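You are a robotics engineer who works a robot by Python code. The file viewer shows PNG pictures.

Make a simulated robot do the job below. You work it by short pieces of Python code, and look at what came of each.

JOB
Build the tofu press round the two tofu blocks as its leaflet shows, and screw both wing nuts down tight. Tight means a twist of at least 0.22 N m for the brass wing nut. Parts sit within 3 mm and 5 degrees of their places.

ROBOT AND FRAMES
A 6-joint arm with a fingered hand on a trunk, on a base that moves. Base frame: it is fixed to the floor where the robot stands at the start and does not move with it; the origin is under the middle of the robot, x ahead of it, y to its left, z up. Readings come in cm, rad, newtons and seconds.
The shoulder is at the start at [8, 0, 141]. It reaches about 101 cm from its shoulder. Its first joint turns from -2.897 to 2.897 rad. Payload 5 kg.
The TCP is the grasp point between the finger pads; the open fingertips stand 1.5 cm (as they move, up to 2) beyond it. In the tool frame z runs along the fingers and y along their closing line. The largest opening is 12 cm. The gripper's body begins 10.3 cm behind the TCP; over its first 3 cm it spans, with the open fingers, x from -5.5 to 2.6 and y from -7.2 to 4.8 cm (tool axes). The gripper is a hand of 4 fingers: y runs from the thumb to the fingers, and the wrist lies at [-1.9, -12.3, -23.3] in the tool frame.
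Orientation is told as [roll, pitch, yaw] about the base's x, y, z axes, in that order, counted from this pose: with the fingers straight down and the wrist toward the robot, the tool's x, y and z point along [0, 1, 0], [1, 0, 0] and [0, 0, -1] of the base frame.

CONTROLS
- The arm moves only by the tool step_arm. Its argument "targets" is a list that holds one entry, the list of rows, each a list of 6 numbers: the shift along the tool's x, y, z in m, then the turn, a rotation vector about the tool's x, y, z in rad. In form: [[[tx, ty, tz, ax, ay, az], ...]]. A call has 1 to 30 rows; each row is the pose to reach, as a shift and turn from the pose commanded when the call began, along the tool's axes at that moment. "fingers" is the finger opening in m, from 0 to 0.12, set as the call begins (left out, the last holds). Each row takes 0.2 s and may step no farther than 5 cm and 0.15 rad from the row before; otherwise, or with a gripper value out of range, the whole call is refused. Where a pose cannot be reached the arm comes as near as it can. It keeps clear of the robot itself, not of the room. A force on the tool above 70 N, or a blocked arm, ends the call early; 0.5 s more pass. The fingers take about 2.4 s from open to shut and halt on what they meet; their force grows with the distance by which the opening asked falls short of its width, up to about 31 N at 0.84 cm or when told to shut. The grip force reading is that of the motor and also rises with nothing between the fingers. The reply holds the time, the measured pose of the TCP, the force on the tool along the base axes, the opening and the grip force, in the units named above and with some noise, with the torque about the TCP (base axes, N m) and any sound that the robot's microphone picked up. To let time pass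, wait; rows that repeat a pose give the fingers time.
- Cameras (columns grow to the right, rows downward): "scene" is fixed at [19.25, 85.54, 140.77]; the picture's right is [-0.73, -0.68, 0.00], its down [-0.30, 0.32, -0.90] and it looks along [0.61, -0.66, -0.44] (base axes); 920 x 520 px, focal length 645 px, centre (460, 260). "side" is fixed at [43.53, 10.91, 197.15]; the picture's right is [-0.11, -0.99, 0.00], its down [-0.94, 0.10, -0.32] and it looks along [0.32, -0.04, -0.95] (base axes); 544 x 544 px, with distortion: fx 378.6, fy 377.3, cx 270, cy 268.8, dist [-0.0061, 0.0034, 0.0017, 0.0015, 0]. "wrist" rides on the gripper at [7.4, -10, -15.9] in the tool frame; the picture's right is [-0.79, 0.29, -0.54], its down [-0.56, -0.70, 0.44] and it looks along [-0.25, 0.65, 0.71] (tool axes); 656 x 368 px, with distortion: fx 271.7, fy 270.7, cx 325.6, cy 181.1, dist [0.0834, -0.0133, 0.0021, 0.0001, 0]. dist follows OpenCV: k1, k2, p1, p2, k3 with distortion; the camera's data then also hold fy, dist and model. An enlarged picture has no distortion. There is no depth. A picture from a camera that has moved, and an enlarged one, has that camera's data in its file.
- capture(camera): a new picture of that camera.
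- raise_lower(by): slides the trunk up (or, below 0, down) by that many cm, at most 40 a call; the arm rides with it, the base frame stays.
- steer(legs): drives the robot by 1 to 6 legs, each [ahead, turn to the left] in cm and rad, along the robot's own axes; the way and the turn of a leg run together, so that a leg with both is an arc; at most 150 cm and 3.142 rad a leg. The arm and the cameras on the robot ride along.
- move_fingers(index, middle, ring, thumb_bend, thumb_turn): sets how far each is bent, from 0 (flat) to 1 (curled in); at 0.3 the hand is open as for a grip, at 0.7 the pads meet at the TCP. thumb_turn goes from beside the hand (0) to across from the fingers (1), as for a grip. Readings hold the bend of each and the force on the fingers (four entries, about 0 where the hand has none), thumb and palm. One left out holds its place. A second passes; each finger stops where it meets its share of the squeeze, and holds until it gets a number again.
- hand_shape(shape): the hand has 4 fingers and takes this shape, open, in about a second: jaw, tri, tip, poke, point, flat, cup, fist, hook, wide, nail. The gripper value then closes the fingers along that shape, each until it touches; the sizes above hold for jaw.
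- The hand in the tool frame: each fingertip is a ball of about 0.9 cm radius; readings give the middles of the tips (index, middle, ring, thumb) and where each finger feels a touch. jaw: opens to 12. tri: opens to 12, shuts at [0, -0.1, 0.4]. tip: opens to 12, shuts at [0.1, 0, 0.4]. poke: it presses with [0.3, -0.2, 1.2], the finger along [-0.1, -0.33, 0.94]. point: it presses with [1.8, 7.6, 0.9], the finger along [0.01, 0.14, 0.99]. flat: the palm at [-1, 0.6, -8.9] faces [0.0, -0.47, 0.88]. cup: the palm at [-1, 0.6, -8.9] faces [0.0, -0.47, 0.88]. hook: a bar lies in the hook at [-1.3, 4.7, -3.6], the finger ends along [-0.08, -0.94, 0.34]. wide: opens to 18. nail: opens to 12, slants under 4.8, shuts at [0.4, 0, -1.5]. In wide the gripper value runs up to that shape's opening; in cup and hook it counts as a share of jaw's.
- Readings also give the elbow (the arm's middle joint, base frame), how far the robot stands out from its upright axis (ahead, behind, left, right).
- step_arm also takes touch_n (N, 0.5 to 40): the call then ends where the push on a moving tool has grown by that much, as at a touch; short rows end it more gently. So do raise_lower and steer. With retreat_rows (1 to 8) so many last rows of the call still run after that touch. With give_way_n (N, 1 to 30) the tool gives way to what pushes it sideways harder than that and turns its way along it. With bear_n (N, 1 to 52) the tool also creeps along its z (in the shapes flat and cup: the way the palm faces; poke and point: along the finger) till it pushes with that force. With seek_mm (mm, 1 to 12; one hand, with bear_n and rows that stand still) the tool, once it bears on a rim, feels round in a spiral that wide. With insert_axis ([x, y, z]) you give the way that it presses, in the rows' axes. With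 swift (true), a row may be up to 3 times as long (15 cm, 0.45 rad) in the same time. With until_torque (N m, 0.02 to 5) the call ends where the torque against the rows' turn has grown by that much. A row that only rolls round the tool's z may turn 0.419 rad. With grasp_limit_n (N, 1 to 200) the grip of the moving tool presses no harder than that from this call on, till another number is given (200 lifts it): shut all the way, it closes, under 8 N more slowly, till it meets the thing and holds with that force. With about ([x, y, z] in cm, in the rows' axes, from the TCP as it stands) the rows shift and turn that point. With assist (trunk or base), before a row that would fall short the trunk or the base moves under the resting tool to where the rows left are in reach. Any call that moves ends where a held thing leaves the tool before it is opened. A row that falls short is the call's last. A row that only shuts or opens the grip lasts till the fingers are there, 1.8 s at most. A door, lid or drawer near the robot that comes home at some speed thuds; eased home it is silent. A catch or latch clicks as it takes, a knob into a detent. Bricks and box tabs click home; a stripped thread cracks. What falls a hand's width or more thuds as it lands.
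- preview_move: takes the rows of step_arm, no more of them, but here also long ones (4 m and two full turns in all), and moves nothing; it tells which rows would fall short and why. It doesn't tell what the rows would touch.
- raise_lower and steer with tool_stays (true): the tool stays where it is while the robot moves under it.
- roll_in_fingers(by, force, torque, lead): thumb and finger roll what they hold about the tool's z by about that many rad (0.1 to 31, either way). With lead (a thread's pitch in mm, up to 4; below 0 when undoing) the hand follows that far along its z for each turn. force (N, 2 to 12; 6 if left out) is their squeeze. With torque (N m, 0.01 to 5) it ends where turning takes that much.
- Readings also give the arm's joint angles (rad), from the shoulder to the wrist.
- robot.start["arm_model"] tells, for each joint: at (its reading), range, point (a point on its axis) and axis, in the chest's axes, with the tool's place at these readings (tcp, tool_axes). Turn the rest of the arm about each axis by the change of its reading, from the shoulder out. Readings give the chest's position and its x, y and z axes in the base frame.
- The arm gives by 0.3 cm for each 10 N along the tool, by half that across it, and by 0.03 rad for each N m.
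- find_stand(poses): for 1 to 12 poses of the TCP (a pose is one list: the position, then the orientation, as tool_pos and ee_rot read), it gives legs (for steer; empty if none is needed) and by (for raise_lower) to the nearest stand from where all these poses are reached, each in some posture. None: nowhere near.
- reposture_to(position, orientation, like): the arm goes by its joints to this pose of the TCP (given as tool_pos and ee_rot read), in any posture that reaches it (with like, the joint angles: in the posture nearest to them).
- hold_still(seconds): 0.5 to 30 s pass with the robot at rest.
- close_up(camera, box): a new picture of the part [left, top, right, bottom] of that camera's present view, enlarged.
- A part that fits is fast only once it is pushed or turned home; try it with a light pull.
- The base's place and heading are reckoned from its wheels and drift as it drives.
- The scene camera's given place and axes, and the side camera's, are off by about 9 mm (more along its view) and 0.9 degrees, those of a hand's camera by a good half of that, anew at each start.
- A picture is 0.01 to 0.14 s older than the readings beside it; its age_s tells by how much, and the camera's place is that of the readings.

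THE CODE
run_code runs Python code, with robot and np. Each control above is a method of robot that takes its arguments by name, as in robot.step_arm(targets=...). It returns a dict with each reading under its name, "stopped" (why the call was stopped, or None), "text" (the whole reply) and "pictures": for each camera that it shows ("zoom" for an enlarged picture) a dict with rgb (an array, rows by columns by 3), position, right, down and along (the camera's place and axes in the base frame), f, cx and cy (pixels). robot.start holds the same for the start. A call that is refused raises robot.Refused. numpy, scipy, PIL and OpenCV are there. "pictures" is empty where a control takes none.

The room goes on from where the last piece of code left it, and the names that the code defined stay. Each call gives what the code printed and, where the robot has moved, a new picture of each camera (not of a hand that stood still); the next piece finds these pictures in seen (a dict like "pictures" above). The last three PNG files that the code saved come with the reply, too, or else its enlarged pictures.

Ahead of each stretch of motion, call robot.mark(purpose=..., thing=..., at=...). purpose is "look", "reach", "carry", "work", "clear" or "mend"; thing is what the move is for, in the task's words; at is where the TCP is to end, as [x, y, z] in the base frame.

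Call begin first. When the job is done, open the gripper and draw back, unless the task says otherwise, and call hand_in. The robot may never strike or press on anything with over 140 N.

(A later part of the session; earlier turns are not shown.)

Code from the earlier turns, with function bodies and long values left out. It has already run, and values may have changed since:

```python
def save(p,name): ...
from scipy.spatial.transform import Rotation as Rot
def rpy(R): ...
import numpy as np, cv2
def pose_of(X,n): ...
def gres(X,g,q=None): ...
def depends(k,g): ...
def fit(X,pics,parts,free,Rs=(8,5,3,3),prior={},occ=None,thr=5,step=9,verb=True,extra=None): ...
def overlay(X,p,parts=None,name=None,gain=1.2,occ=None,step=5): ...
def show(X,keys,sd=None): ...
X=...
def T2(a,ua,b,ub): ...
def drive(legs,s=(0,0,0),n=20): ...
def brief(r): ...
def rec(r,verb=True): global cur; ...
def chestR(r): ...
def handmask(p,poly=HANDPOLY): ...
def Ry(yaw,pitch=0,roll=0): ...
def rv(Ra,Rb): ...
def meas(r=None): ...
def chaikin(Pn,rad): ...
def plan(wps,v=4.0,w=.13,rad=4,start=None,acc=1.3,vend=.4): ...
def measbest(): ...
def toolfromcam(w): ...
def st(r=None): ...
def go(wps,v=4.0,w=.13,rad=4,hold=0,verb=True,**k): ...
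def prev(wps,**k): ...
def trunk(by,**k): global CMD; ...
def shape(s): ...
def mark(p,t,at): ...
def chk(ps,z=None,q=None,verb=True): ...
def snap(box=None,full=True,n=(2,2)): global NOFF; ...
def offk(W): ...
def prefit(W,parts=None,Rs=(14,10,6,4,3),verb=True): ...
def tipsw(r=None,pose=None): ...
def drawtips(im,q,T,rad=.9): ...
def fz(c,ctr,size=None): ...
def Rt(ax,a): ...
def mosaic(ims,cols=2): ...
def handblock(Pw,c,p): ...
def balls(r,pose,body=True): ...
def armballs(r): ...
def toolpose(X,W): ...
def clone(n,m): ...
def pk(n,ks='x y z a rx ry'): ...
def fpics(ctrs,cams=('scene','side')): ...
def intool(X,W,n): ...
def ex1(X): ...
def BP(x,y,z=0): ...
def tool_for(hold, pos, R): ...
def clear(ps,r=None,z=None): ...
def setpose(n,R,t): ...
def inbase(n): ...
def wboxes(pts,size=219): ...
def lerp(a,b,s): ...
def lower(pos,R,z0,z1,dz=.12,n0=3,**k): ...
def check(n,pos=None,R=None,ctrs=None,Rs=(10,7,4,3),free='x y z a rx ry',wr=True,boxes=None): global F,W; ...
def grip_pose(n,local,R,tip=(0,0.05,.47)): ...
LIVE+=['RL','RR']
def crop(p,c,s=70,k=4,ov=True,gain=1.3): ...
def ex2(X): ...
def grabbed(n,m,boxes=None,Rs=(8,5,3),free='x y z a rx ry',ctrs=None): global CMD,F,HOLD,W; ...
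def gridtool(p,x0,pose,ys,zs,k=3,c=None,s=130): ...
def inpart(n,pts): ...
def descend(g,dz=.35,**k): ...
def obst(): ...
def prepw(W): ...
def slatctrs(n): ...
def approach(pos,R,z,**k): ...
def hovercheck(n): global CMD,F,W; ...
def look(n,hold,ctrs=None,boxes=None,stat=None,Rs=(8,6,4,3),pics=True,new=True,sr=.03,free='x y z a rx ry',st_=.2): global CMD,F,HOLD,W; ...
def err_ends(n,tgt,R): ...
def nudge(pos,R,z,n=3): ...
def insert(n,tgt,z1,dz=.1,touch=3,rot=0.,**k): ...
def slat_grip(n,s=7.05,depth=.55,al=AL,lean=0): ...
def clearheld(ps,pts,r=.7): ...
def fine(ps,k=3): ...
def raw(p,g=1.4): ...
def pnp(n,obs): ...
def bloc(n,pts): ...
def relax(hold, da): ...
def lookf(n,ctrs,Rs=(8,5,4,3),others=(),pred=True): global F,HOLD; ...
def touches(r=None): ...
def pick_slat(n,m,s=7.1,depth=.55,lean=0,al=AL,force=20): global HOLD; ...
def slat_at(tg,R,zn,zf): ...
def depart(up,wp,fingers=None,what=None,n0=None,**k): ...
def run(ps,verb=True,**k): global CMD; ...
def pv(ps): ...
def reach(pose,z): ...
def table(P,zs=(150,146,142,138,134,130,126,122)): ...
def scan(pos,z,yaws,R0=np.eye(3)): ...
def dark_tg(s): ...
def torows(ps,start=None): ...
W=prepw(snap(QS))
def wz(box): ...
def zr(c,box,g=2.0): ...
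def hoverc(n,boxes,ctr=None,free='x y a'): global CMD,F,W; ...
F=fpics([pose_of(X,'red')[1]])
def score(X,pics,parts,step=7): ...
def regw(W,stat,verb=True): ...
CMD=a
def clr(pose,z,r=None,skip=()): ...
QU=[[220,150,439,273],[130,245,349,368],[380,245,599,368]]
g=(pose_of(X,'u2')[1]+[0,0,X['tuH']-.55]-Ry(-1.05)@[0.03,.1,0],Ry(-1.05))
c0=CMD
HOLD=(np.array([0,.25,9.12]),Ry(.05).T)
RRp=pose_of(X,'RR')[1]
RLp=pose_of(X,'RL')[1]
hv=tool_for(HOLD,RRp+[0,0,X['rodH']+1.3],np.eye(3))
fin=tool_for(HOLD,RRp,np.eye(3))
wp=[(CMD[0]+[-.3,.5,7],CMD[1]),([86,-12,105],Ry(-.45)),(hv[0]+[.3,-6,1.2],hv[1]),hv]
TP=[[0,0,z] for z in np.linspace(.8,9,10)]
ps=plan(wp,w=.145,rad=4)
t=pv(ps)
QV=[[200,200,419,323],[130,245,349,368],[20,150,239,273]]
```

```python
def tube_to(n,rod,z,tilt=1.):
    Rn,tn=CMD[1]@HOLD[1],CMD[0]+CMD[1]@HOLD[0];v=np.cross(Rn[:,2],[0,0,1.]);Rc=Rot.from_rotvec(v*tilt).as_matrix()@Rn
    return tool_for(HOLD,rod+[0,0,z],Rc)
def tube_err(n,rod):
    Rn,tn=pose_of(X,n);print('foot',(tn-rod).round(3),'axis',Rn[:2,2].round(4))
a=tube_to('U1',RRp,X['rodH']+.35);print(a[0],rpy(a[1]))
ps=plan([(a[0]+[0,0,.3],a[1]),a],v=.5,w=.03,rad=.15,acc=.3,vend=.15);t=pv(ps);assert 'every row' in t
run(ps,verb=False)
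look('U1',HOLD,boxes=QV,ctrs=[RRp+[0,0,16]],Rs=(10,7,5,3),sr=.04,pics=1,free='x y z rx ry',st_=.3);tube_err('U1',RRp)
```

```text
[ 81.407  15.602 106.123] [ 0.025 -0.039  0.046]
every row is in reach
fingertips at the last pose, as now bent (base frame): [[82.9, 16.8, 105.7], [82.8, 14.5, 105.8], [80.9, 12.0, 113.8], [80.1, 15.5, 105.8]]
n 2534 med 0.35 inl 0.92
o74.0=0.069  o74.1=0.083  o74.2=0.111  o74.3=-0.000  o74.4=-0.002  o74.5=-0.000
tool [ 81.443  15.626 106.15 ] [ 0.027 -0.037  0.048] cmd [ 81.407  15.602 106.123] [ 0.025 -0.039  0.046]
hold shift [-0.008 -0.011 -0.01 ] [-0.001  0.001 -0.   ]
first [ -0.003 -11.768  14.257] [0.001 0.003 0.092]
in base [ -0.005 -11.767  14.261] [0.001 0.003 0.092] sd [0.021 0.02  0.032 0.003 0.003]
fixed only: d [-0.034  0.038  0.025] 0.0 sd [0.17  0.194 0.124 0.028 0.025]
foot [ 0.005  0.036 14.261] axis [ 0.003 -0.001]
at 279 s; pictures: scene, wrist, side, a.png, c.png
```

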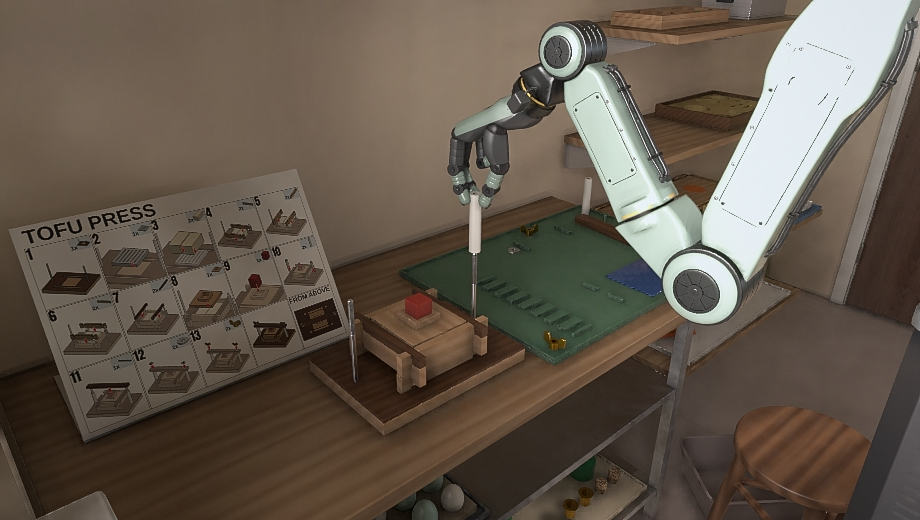

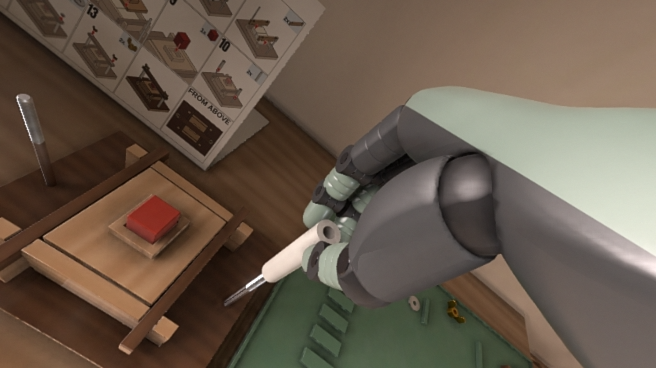

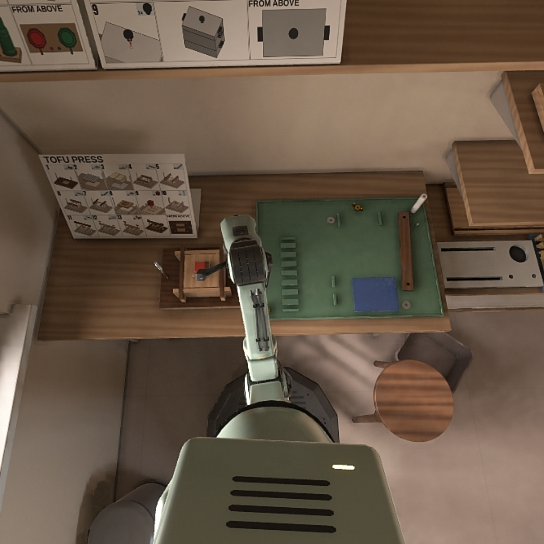

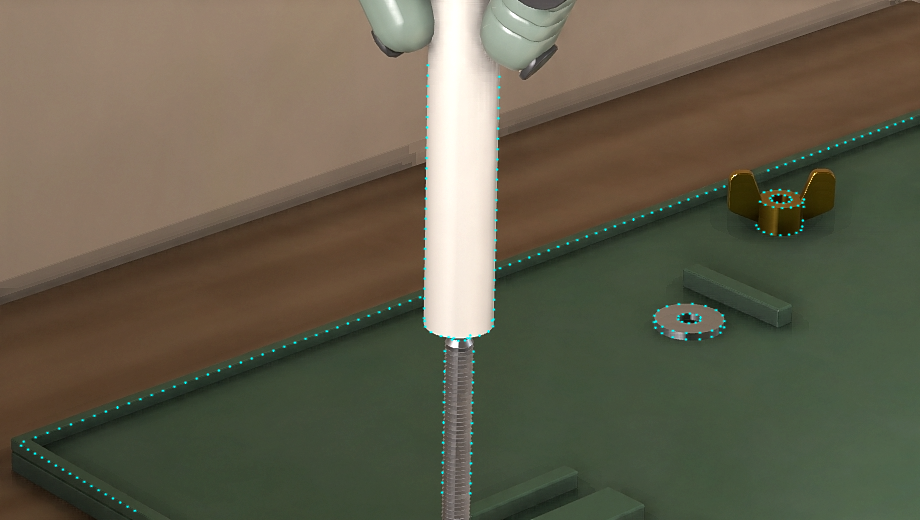

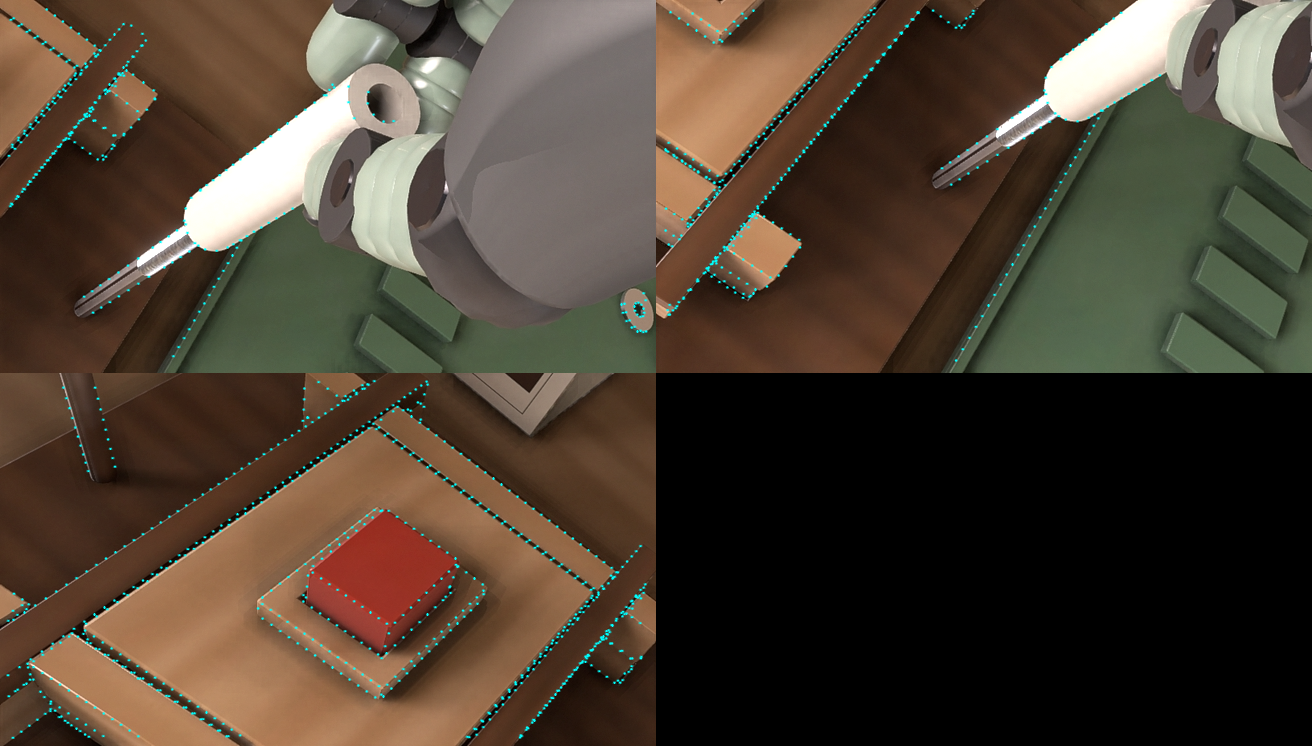

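```python
z0=14.261
zs=[14.1,13.95,13.8,13.6,13.3,12.8,12,11,10,9,8,7,6,5,4,3,2,1.3,.8,.45,.2,.05,-.08,-.2]
ps=[(CMD[0]+[0,-.03,z-z0],CMD[1]) for z in zs];chk(ps);t=pv(ps);assert 'every row' in t
r=run(ps,touch_n=5)
lookf('U1',[RRp+[0,0,8]],Rs=(10,6,4,3));tube_err('U1',RRp)
```

```text
rows 24 maxerr 0.01 qmin [-0.13 -0.1   2.13  0.03 -1.83 -0.01] qmax [-0.13  0.12  2.39  0.04 -1.35  0.01] maxdq 0.03 elbow low [ 36.  12. 103.] elbow end [ 36.  12. 103.]
every row is in reach
fingertips at the last pose, as now bent (base frame): [[82.9, 16.8, 91.3], [82.8, 14.5, 91.3], [80.9, 12.0, 99.4], [80.2, 15.4, 91.3]]
stop None t 286.4 pos [81.61, 15.41, 91.95] rot [0.027, -0.038, 0.05] F [-0.1, 0.4, 3.8] M [0.02, -0.02, -0.03] w 0.92 grip 10.0 [6.2, 3.9, 0.1, 0.0, 7.8, 0.0] 
  tips [[1.13, 1.45, 0.54], [-1.05, 1.18, 0.38], [-3.29, -0.53, -7.84], [-0.02, -1.45, 0.3]] q [-0.129, -0.091, 0.0, 2.133, 0.037, -1.36, -0.009] trunk 143.6 ['touch: [[0.66, 0.82, 0.38], [-0.61, 0.64, 0.43], -, [0.04, -0.67, 0.38]]', "joints allow a turn about the tool's z of: [1.396, -1.571]"]
n 65 med 0.19 inl 0.97
U1 [  0.044 -11.732  -0.132] [ 0.01  -0.002  0.092]
foot [ 0.057  0.067 -0.132] axis [-0.002 -0.01 ]
at 286 s; pictures: scene, wrist, side, a.png, b.png
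```

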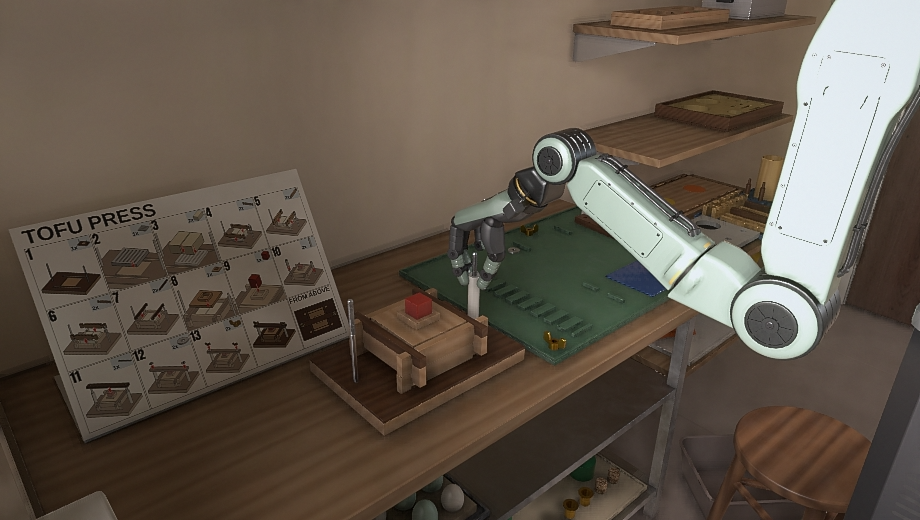

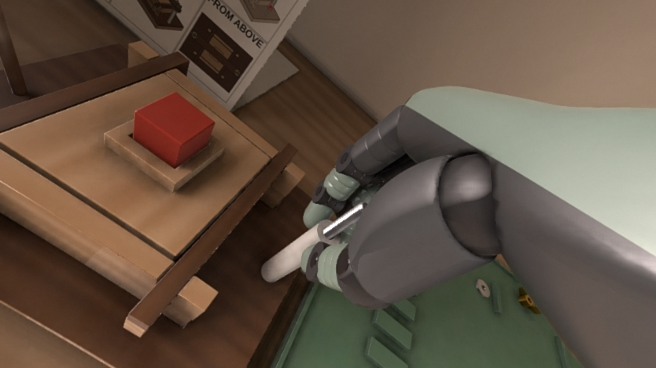

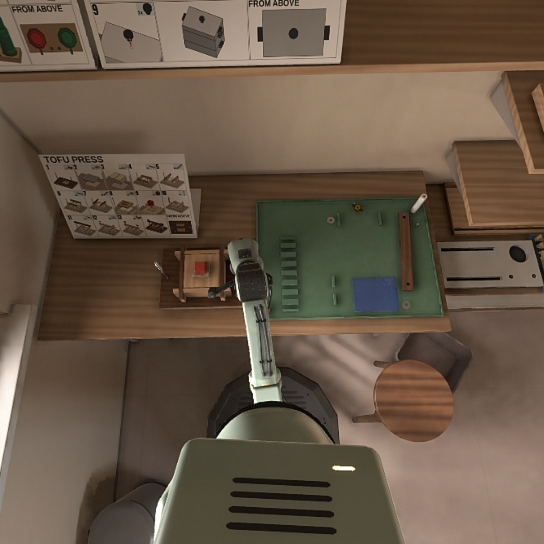

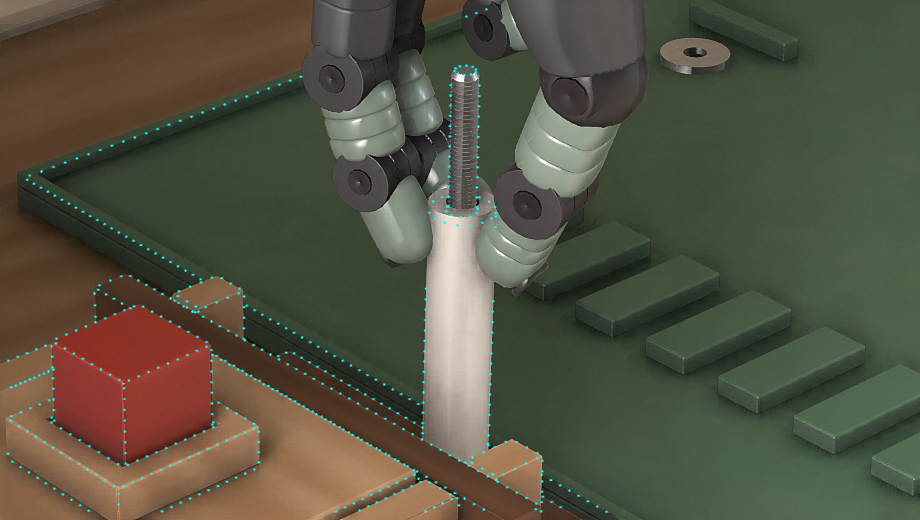

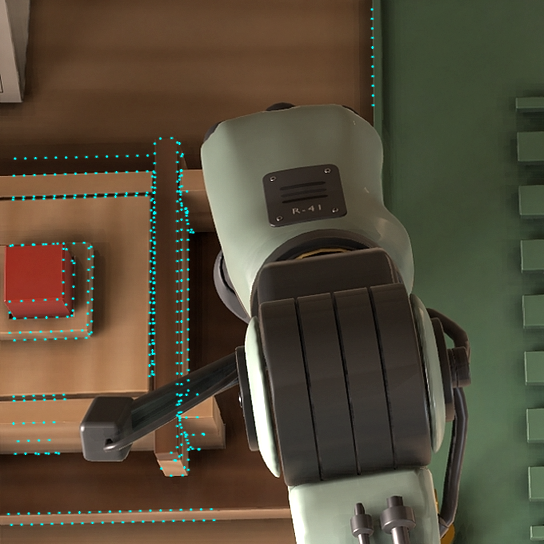

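```python
mark('clear','white spacer tube',CMD[0]+[0,0,8])
run([CMD],fingers=.028)
setpose('U1',np.eye(3),RRp+[.03,.03,0])
g=(pose_of(X,'u1')[1]+[0,0,X['tuH']-.55]-Ry(-.9)@[0.03,.1,0],Ry(-.9))
ZT=129.5;hov=(g[0]+[0,0,2.7],g[1]);DZ=cur['chest position'][2]-ZT;top=(hov[0]+[0,0,DZ],g[1])
up=plan([(CMD[0]+[0,0,7.5],CMD[1])],v=3,vend=.8)
wp=[(up[-1][0]+[1,-3,3],CMD[1]),(top[0]+[-3,8,.5],g[1]),top]
ps=plan(wp,start=up[-1],w=.145);chk(up+ps);clear(fine(ps));t=pv(up+ps);print(len(ps),DZ)
for z in np.linspace(0,DZ,5):print(clr((hov[0]+[0,0,z],hov[1]),ZT+z))
print(clr(g,ZT,skip=('u1',)))
```

```text
stop None t 288.3 pos [81.6, 15.42, 91.95] rot [0.028, -0.036, 0.047] F [0.1, -0.7, 0.9] M [0.0, 0.01, 0.0] w 2.8 grip 0.0 [0.1, 0.0, 0.0, 0.0, 0.1, 0.0] 
  tips [[1.09, 2.25, 0.49], [-1.14, 2.22, 0.5], [-3.27, -0.74, -6.62], [-0.05, -2.41, 0.39]] q [-0.129, -0.089, 0.0, 2.135, 0.037, -1.363, -0.007] trunk 143.6 ['mean force: [0.15, -0.02, 0.56]', "joints allow a turn about the tool's z of: [1.396, -1.571]"]
rows 25 maxerr 0.01 qmin [-0.13 -0.09  0.69 -0.13 -1.71 -0.07] qmax [ 0.63  1.07  2.3   0.1  -1.13  0.19] maxdq 0.16 elbow low [ 37.  12. 103.] elbow end [ 64. -14. 127.]
clear {'RR': (0.7, 0), 'shelf': (5.6, 40)}
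every row is in reach
fingertips at the last pose, as now bent (base frame): [[101.3, -46.0, 106.6], [99.6, -47.4, 106.7], [95.9, -46.3, 113.7], [97.5, -43.0, 106.7]]
20 14.099999999999994
(np.float64(0.0), array([ 0.63,  1.07,  0.7 , -0.11, -1.13,  0.18]), {'u1': (1.6, 0)})
(np.float64(0.0), array([ 0.63,  1.07,  0.7 , -0.11, -1.13,  0.18]), {})
(np.float64(0.0), array([ 0.63,  1.07,  0.7 , -0.11, -1.13,  0.18]), {})
(np.float64(0.0), array([ 0.63,  1.07,  0.7 , -0.11, -1.13,  0.18]), {})
(np.float64(0.0), array([ 0.63,  1.07,  0.7 , -0.11, -1.13,  0.18]), {})
(np.float64(0.0), array([ 0.63,  1.06,  0.63, -0.11, -1.06,  0.19]), {})
at 288 s; pictures: scene, wrist, side
```

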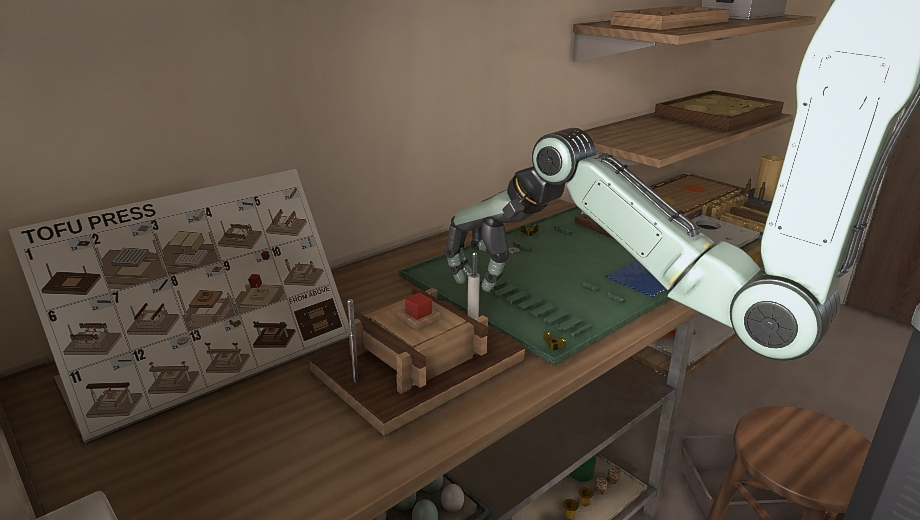

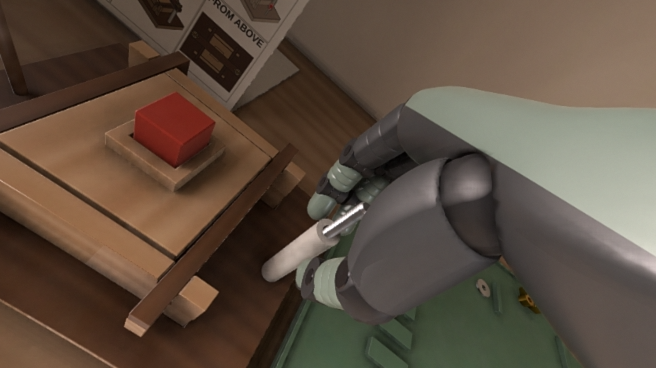

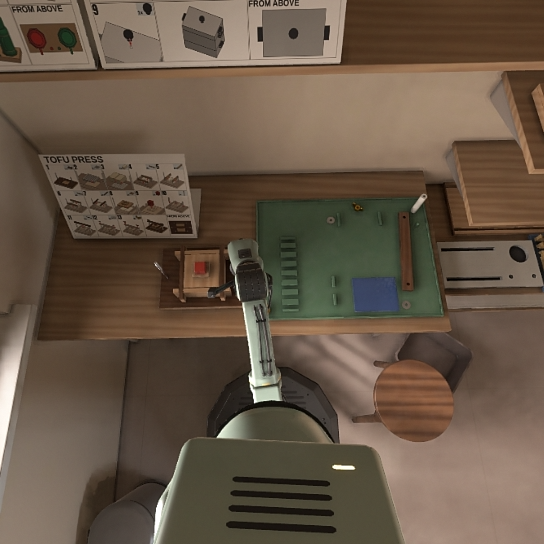

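```python
run(up,verb=False)
mark('reach','white spacer tube',g[0])
run(ps)
dz=CMD[0][2]-measbest()[0][2];print('z err',dz)
trunk(-DZ+max(0,dz))
hoverc('u1',QU,ctr=pose_of(X,'u1')[1]+[0,0,7],free='x y')
```

```text
stop None t 294.1 pos [98.94, -44.88, 107.01] rot [0.004, -0.006, -0.894] F [-0.4, 0.7, -0.2] M [0.01, -0.02, 0.04] w 2.8 grip 0.1 [0.0, 0.0, 0.0, 0.0, 0.1, 0.0] 
  tips [[1.09, 2.25, 0.49], [-1.14, 2.22, 0.5], [-3.27, -0.74, -6.62], [-0.05, -2.41, 0.39]] q [0.632, 1.07, 0.0, 0.7, -0.105, -1.127, 0.176] trunk 143.59 ["joints allow a turn about the tool's z of: [0.524, -0.524]"]
z err -0.1704667672907192
stop None t 296.5 pos [99.07, -44.91, 93.07] rot [0.003, -0.008, -0.893] F [-0.1, 0.7, -0.3] M [-0.03, 0.02, 0.04] w 2.8 grip 0.0 [0.0, 0.0, 0.0, 0.1, 0.1, 0.0] 
  tips [[1.09, 2.25, 0.49], [-1.14, 2.22, 0.5], [-3.27, -0.74, -6.62], [-0.05, -2.41, 0.39]] q [0.632, 1.066, 0.0, 0.7, -0.106, -1.122, 0.176] trunk 129.74 []
reg 0.728 [np.float64(0.075), np.float64(0.03), np.float64(0.198), np.float64(0.001), np.float64(-0.001), np.float64(-0.0)]
n 215 med 0.36 inl 0.98
part moved [-0.001  0.017  0.   ] 0
tool [ 98.97  -44.845  93.216] [ 0.003 -0.008 -0.896] cmd [ 98.733 -44.921  92.828] [ 0.   0.  -0.9]
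[[ 2.413 -0.959 11.766]
 [ 0.653 -2.329 11.748]
 [-2.913 -1.317 18.837]
 [-1.389  1.968 11.824]]
at 297 s; pictures: scene, wrist, side, a.png, c.png
```

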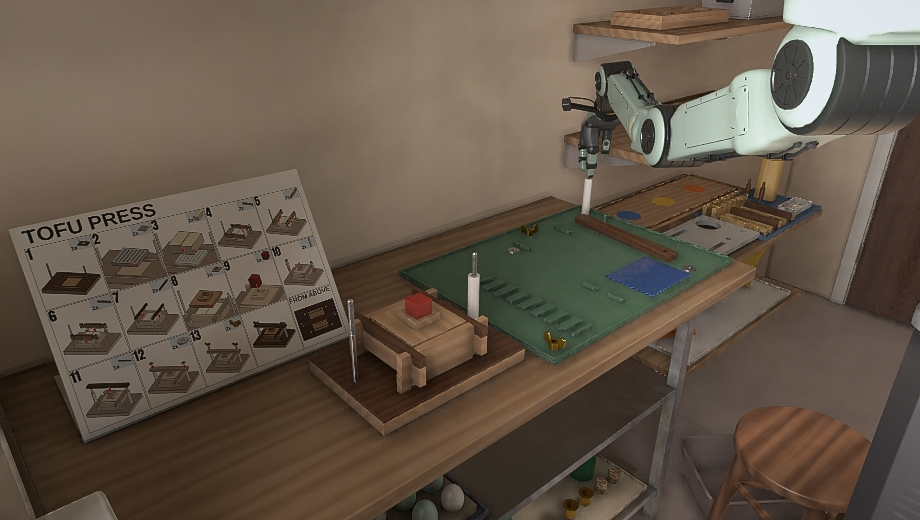

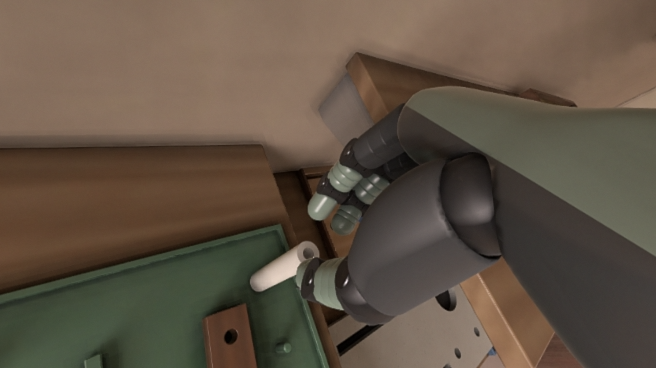

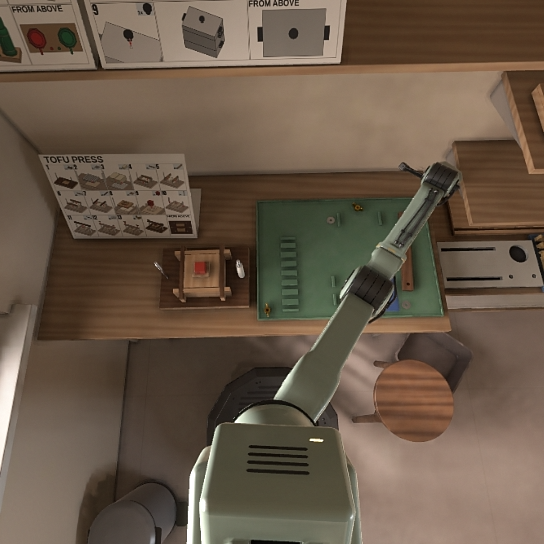

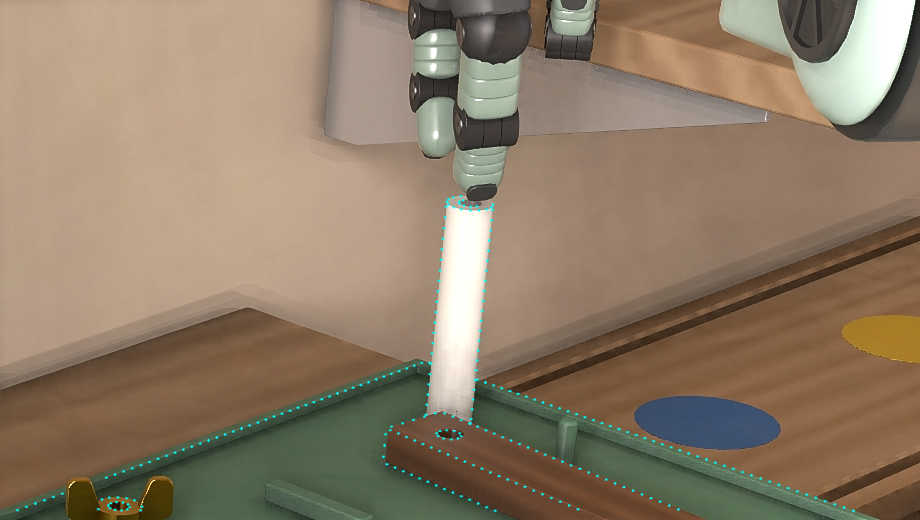

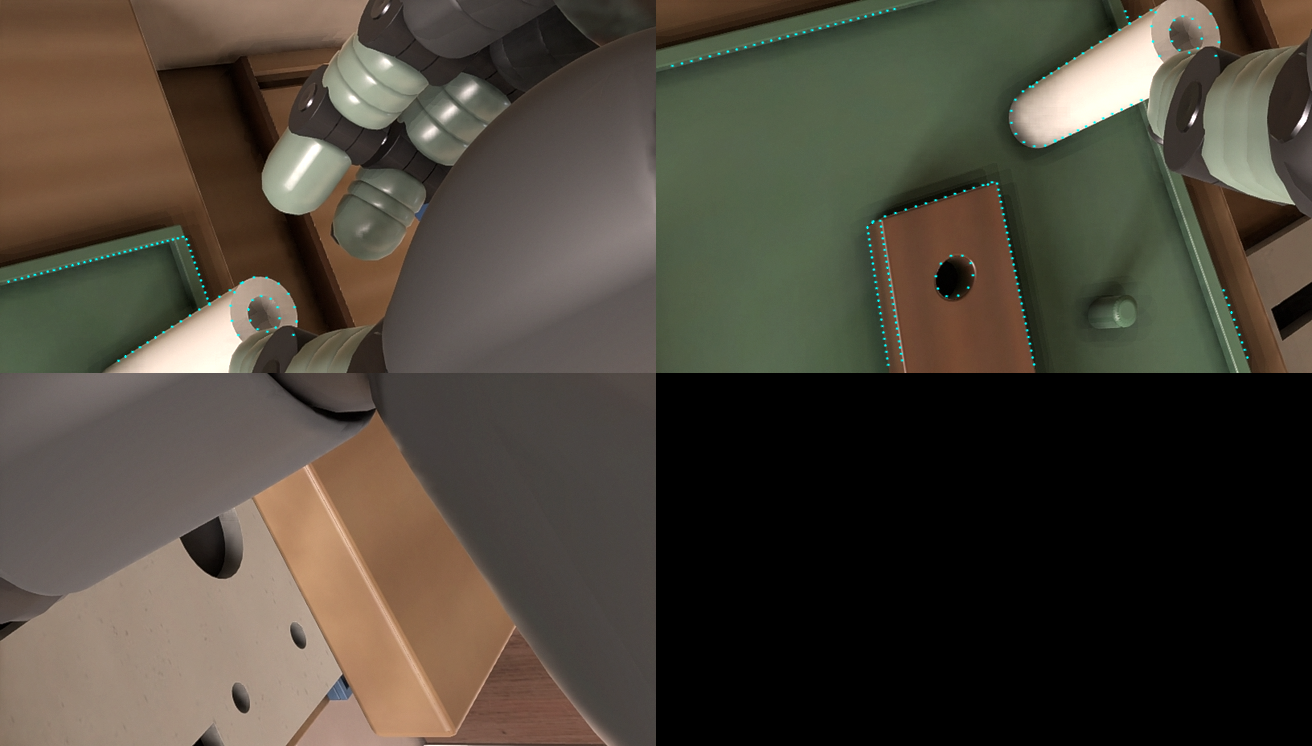

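```python
g=(pose_of(X,'u1')[1]+[0,0,X['tuH']-.55]-Ry(-.9)@[0.0,.2,0],Ry(-.9))
c0=CMD
ps=[(np.r_[lerp(c0,g,min(1,i/2))[0][:2],g[0][2]+d],lerp(c0,g,min(1,i/2))[1]) for i,d in zip(range(1,8),(2.7,2.2,1.6,1.0,.5,.15,0))]
r=run(ps,touch_n=3,verb=False);assert not r['stopped']
hoverc('u1',QU,ctr=pose_of(X,'u1')[1]+[0,0,7],free='x y')
e=CMD[1].T@(pose_of(X,'u1')[1]+[0,0,8.7]-CMD[0]);print('tube in tool',e)
if abs(e[0])<.25 and abs(e[1]-.2)<.3:
    run([CMD]*4,fingers=0,grasp_limit_n=10)
    grabbed('u1','U2',boxes=QU,ctrs=[pose_of(X,'u1')[1]+[0,0,7]],Rs=(10,6,4,3),free='x y z rx ry')
    print('touch',inpart('U2',touches()@CMD[1].T+CMD[0]))
    save(overlay(X,F[0],step=10,gain=1.4),'a.png');save(mosaic([overlay(X,p,step=10) for p in W[1:]]),'c.png')
```

```text
reg 0.707 [np.float64(-0.109), np.float64(0.074), np.float64(0.284), np.float64(0.001), np.float64(0.001), np.float64(-0.001)]
n 184 med 0.49 inl 0.9
part moved [0.    0.002 0.   ] 0
tool [ 98.693 -44.781  89.989] [-0.005  0.    -0.903] cmd [ 98.693 -44.808  90.128] [ 0.   0.  -0.9]
[[ 2.121 -0.913  8.511]
 [ 0.351 -2.27   8.513]
 [-3.124 -1.24  15.644]
 [-1.658  2.042  8.617]]
tube in tool [-0.012  0.22   0.307]
stop None t 300.3 pos [98.77, -44.86, 89.85] rot [-0.008, -0.001, -0.901] F [0.0, -0.1, -0.2] M [0.03, -0.01, -0.01] w 1.04 grip 7.2 [4.6, 2.8, 0.1, 0.0, 5.9, 0.0] 
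  tips [[1.23, 1.46, 0.5], [-1.15, 1.31, 0.42], [-3.27, -0.68, -7.36], [-0.1, -1.51, 0.32]] q [0.63, 1.054, 0.0, 0.634, -0.124, -1.054, 0.195] trunk 129.74 ['mean force: [0.01, -0.03, 0.2]', 'touch: [[0.83, 0.81, 0.49], [-0.5, 0.91, 0.42], -, [-0.18, -0.69, 0.31]]', "joints allow a turn about the tool's z of: [0.349, -0.349]"]
reg 0.856 [np.float64(-0.131), np.float64(0.077), np.float64(0.254), np.float64(0.0), np.float64(0.001), np.float64(0.001)]
n 154 med 0.5 inl 0.99
moved [-0.073 -0.    -0.107] 0 0.021 0.022 tool [ 98.668 -44.779  89.96 ] [-0.005 -0.001 -0.902] cmd [ 98.693 -44.781  89.989] [-0.005  0.    -0.903]
hold [-0.006  0.185  9.086]
touch [[ 0.886  0.24   8.61 ]
 [-0.097 -0.661  8.685]
 [-0.839  0.796  8.745]]
at 300 s; pictures: scene, wrist, side, a.png, c.png
```

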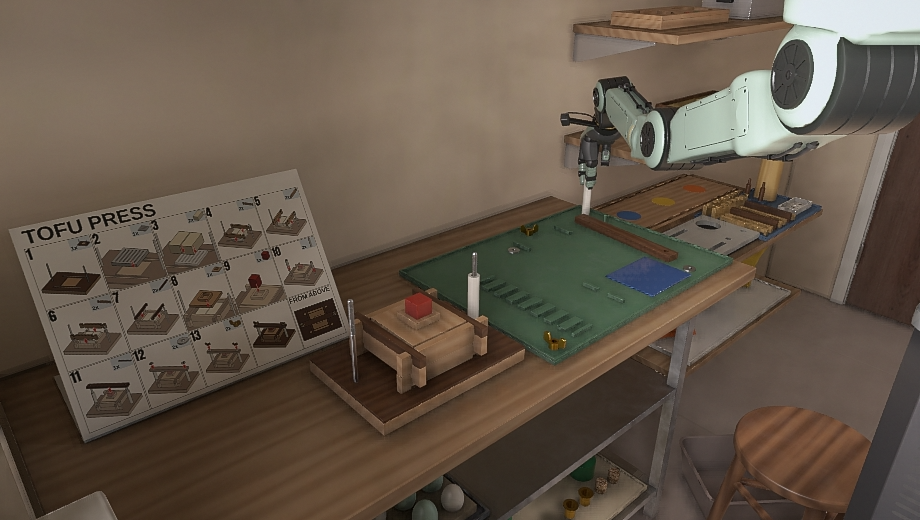

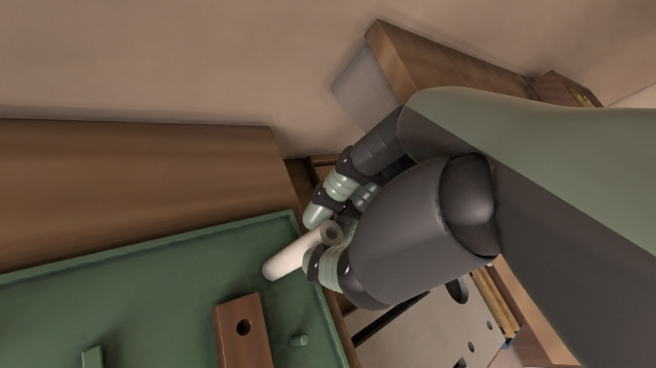

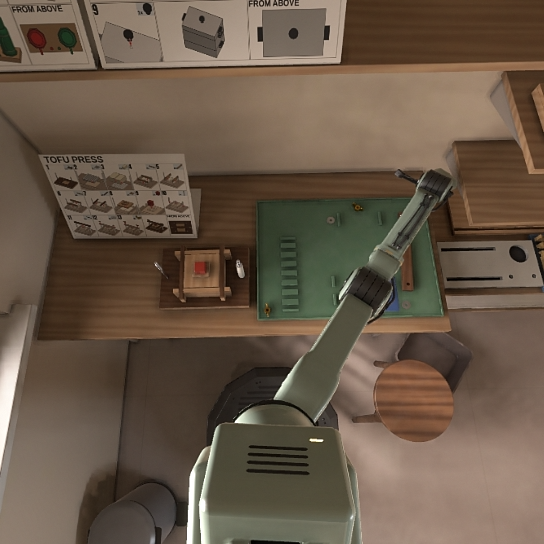

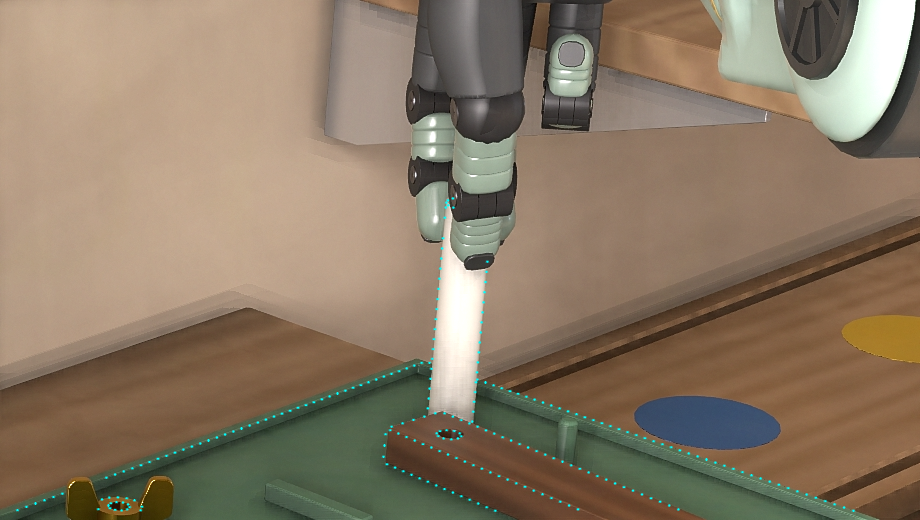

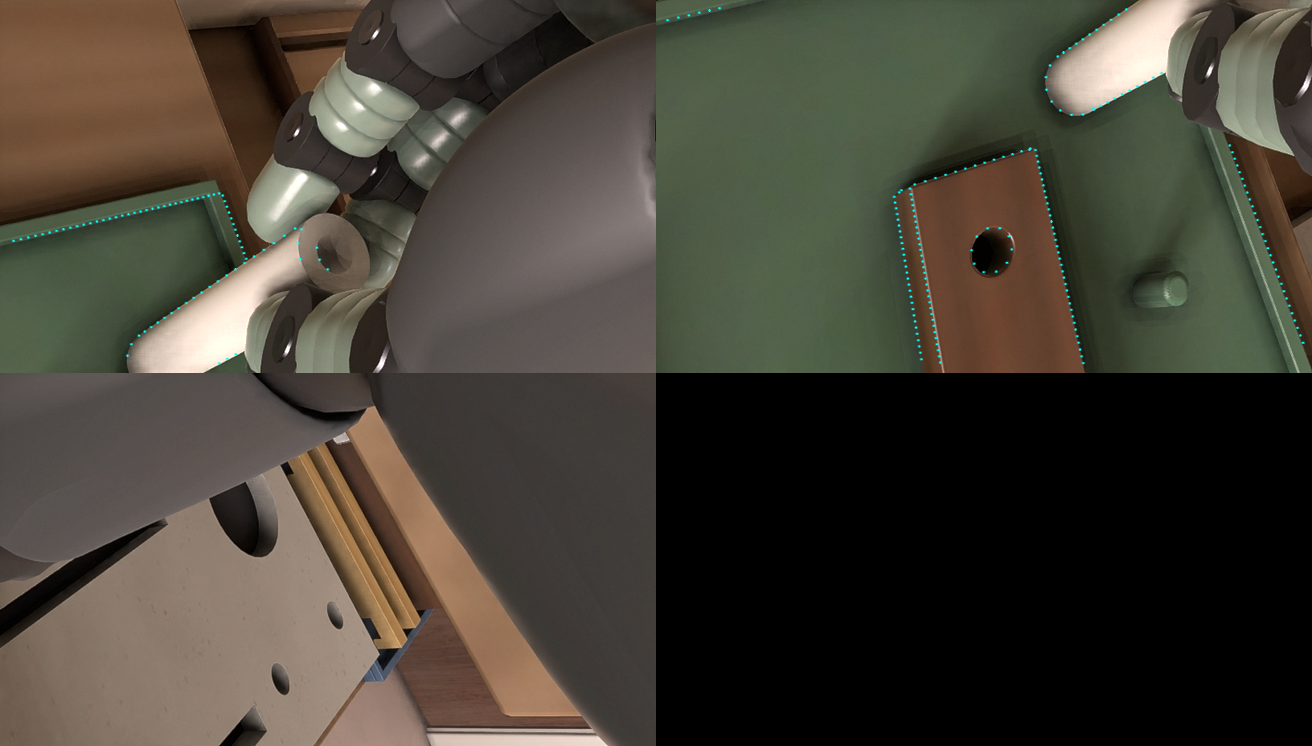

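```python
Rtool=Ry(.4)
HOLD=(np.array([-.01,.1,9.05]),(Rtool@Rt(0,.0)).T)
hv=tool_for(HOLD,RLp+[0,0,X['rodH']+1.5],np.eye(3));fin=tool_for(HOLD,RLp,np.eye(3));print(hv[0],rpy(hv[1]))
mark('carry','white spacer tube',fin[0])
trunk(14)
wp=[([90,5,108],Ry(-.2)),(hv[0]+[1.5,-7,1.0],hv[1]),hv]
ps=plan(wp,w=.145,rad=5);chk(ps);clear(fine(ps));clearheld(fine(ps),TP,r=.95);t=pv(ps);assert 'every row' in t
run(ps)
QV=[[200,200,419,323],[130,245,349,368],[380,245,599,368]]
look('U2',HOLD,boxes=QV,ctrs=[RLp+[0,0,16]],Rs=(16,12,8,5,3),sr=.08,pics=2,free='x y z rx ry',st_=.6);tube_err('U2',RLp)
```

```text
[ 83.869  39.314 107.328] [0.  0.  0.4]
stop None t 302.5 pos [98.84, -44.96, 103.8] rot [-0.008, -0.001, -0.901] F [-1.0, 0.1, -0.6] M [-0.02, 0.01, 0.02] w 0.87 grip 9.0 [6.1, 3.5, 0.0, 0.0, 7.0, 0.1] 
  tips [[1.15, 1.4, 0.54], [-1.15, 1.31, 0.42], [-3.24, -0.52, -7.75], [-0.03, -1.51, 0.43]] q [0.63, 1.058, 0.0, 0.637, -0.124, -1.059, 0.194] trunk 143.41 ['touch: [[0.69, 0.81, 0.52], [-0.46, 0.84, 0.4], -, [-0.14, -0.71, 0.45]]']
rows 25 maxerr 0.01 qmin [-0.63  0.32  0.78 -0.11 -1.88 -0.01] qmax [ 0.62  0.99  2.2   0.02 -1.13  0.17] maxdq 0.19 elbow low [ 53.  13. 106.] elbow end [ 52.  20. 107.]
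clear {}
held clear {'RR': 6.0, 'RL': 1.2}
every row is in reach
fingertips at the last pose, as now bent (base frame): [[84.6, 40.8, 107.2], [85.4, 38.7, 107.3], [84.6, 35.9, 115.5], [82.4, 38.6, 107.3]]
stop None t 307.9 pos [83.76, 39.25, 107.73] rot [0.005, -0.002, 0.404] F [-0.4, 1.0, 0.5] M [-0.01, -0.02, -0.02] w 1.03 grip 7.0 [5.6, 3.5, 0.0, 0.1, 5.3, 0.0] 
  tips [[1.1, 1.26, 0.54], [-1.15, 1.31, 0.42], [-3.3, -0.48, -7.67], [-0.01, -1.49, 0.36]] q [-0.62, 0.368, 0.0, 2.101, -0.068, -1.824, 0.079] trunk 143.45 ['touch: [[0.68, 0.75, 0.44], [-0.53, 0.76, 0.49], -, [-0.1, -0.68, 0.36]]', "joints allow a turn about the tool's z of: [0.698, -1.222]"]
n 1659 med 0.31 inl 0.94
o78.0=0.102  o78.1=0.118  o78.2=-0.042  o78.3=-0.001  o78.4=-0.001  o78.5=0.000
tool [ 83.723  39.158 107.744] [ 0.005 -0.001  0.402] cmd [ 83.869  39.314 107.328] [0.  0.  0.4]
hold shift [ 0.155  0.014 -0.185] [0.003 0.021 0.   ]
first [-0.218 11.851 15.98 ] [0.008 0.021 0.097]
in base [-0.213 11.847 15.976] [0.008 0.022 0.097] sd [0.028 0.02  0.03  0.003 0.004]
fixed only: d [-0.198  0.124  0.15 ] 0.0 sd [0.319 0.234 0.206 0.038 0.052]
foot [-0.199  0.038 15.976] axis [ 0.022 -0.008]
at 308 s; pictures: scene, wrist, side, a.png, c.png, b.png
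```

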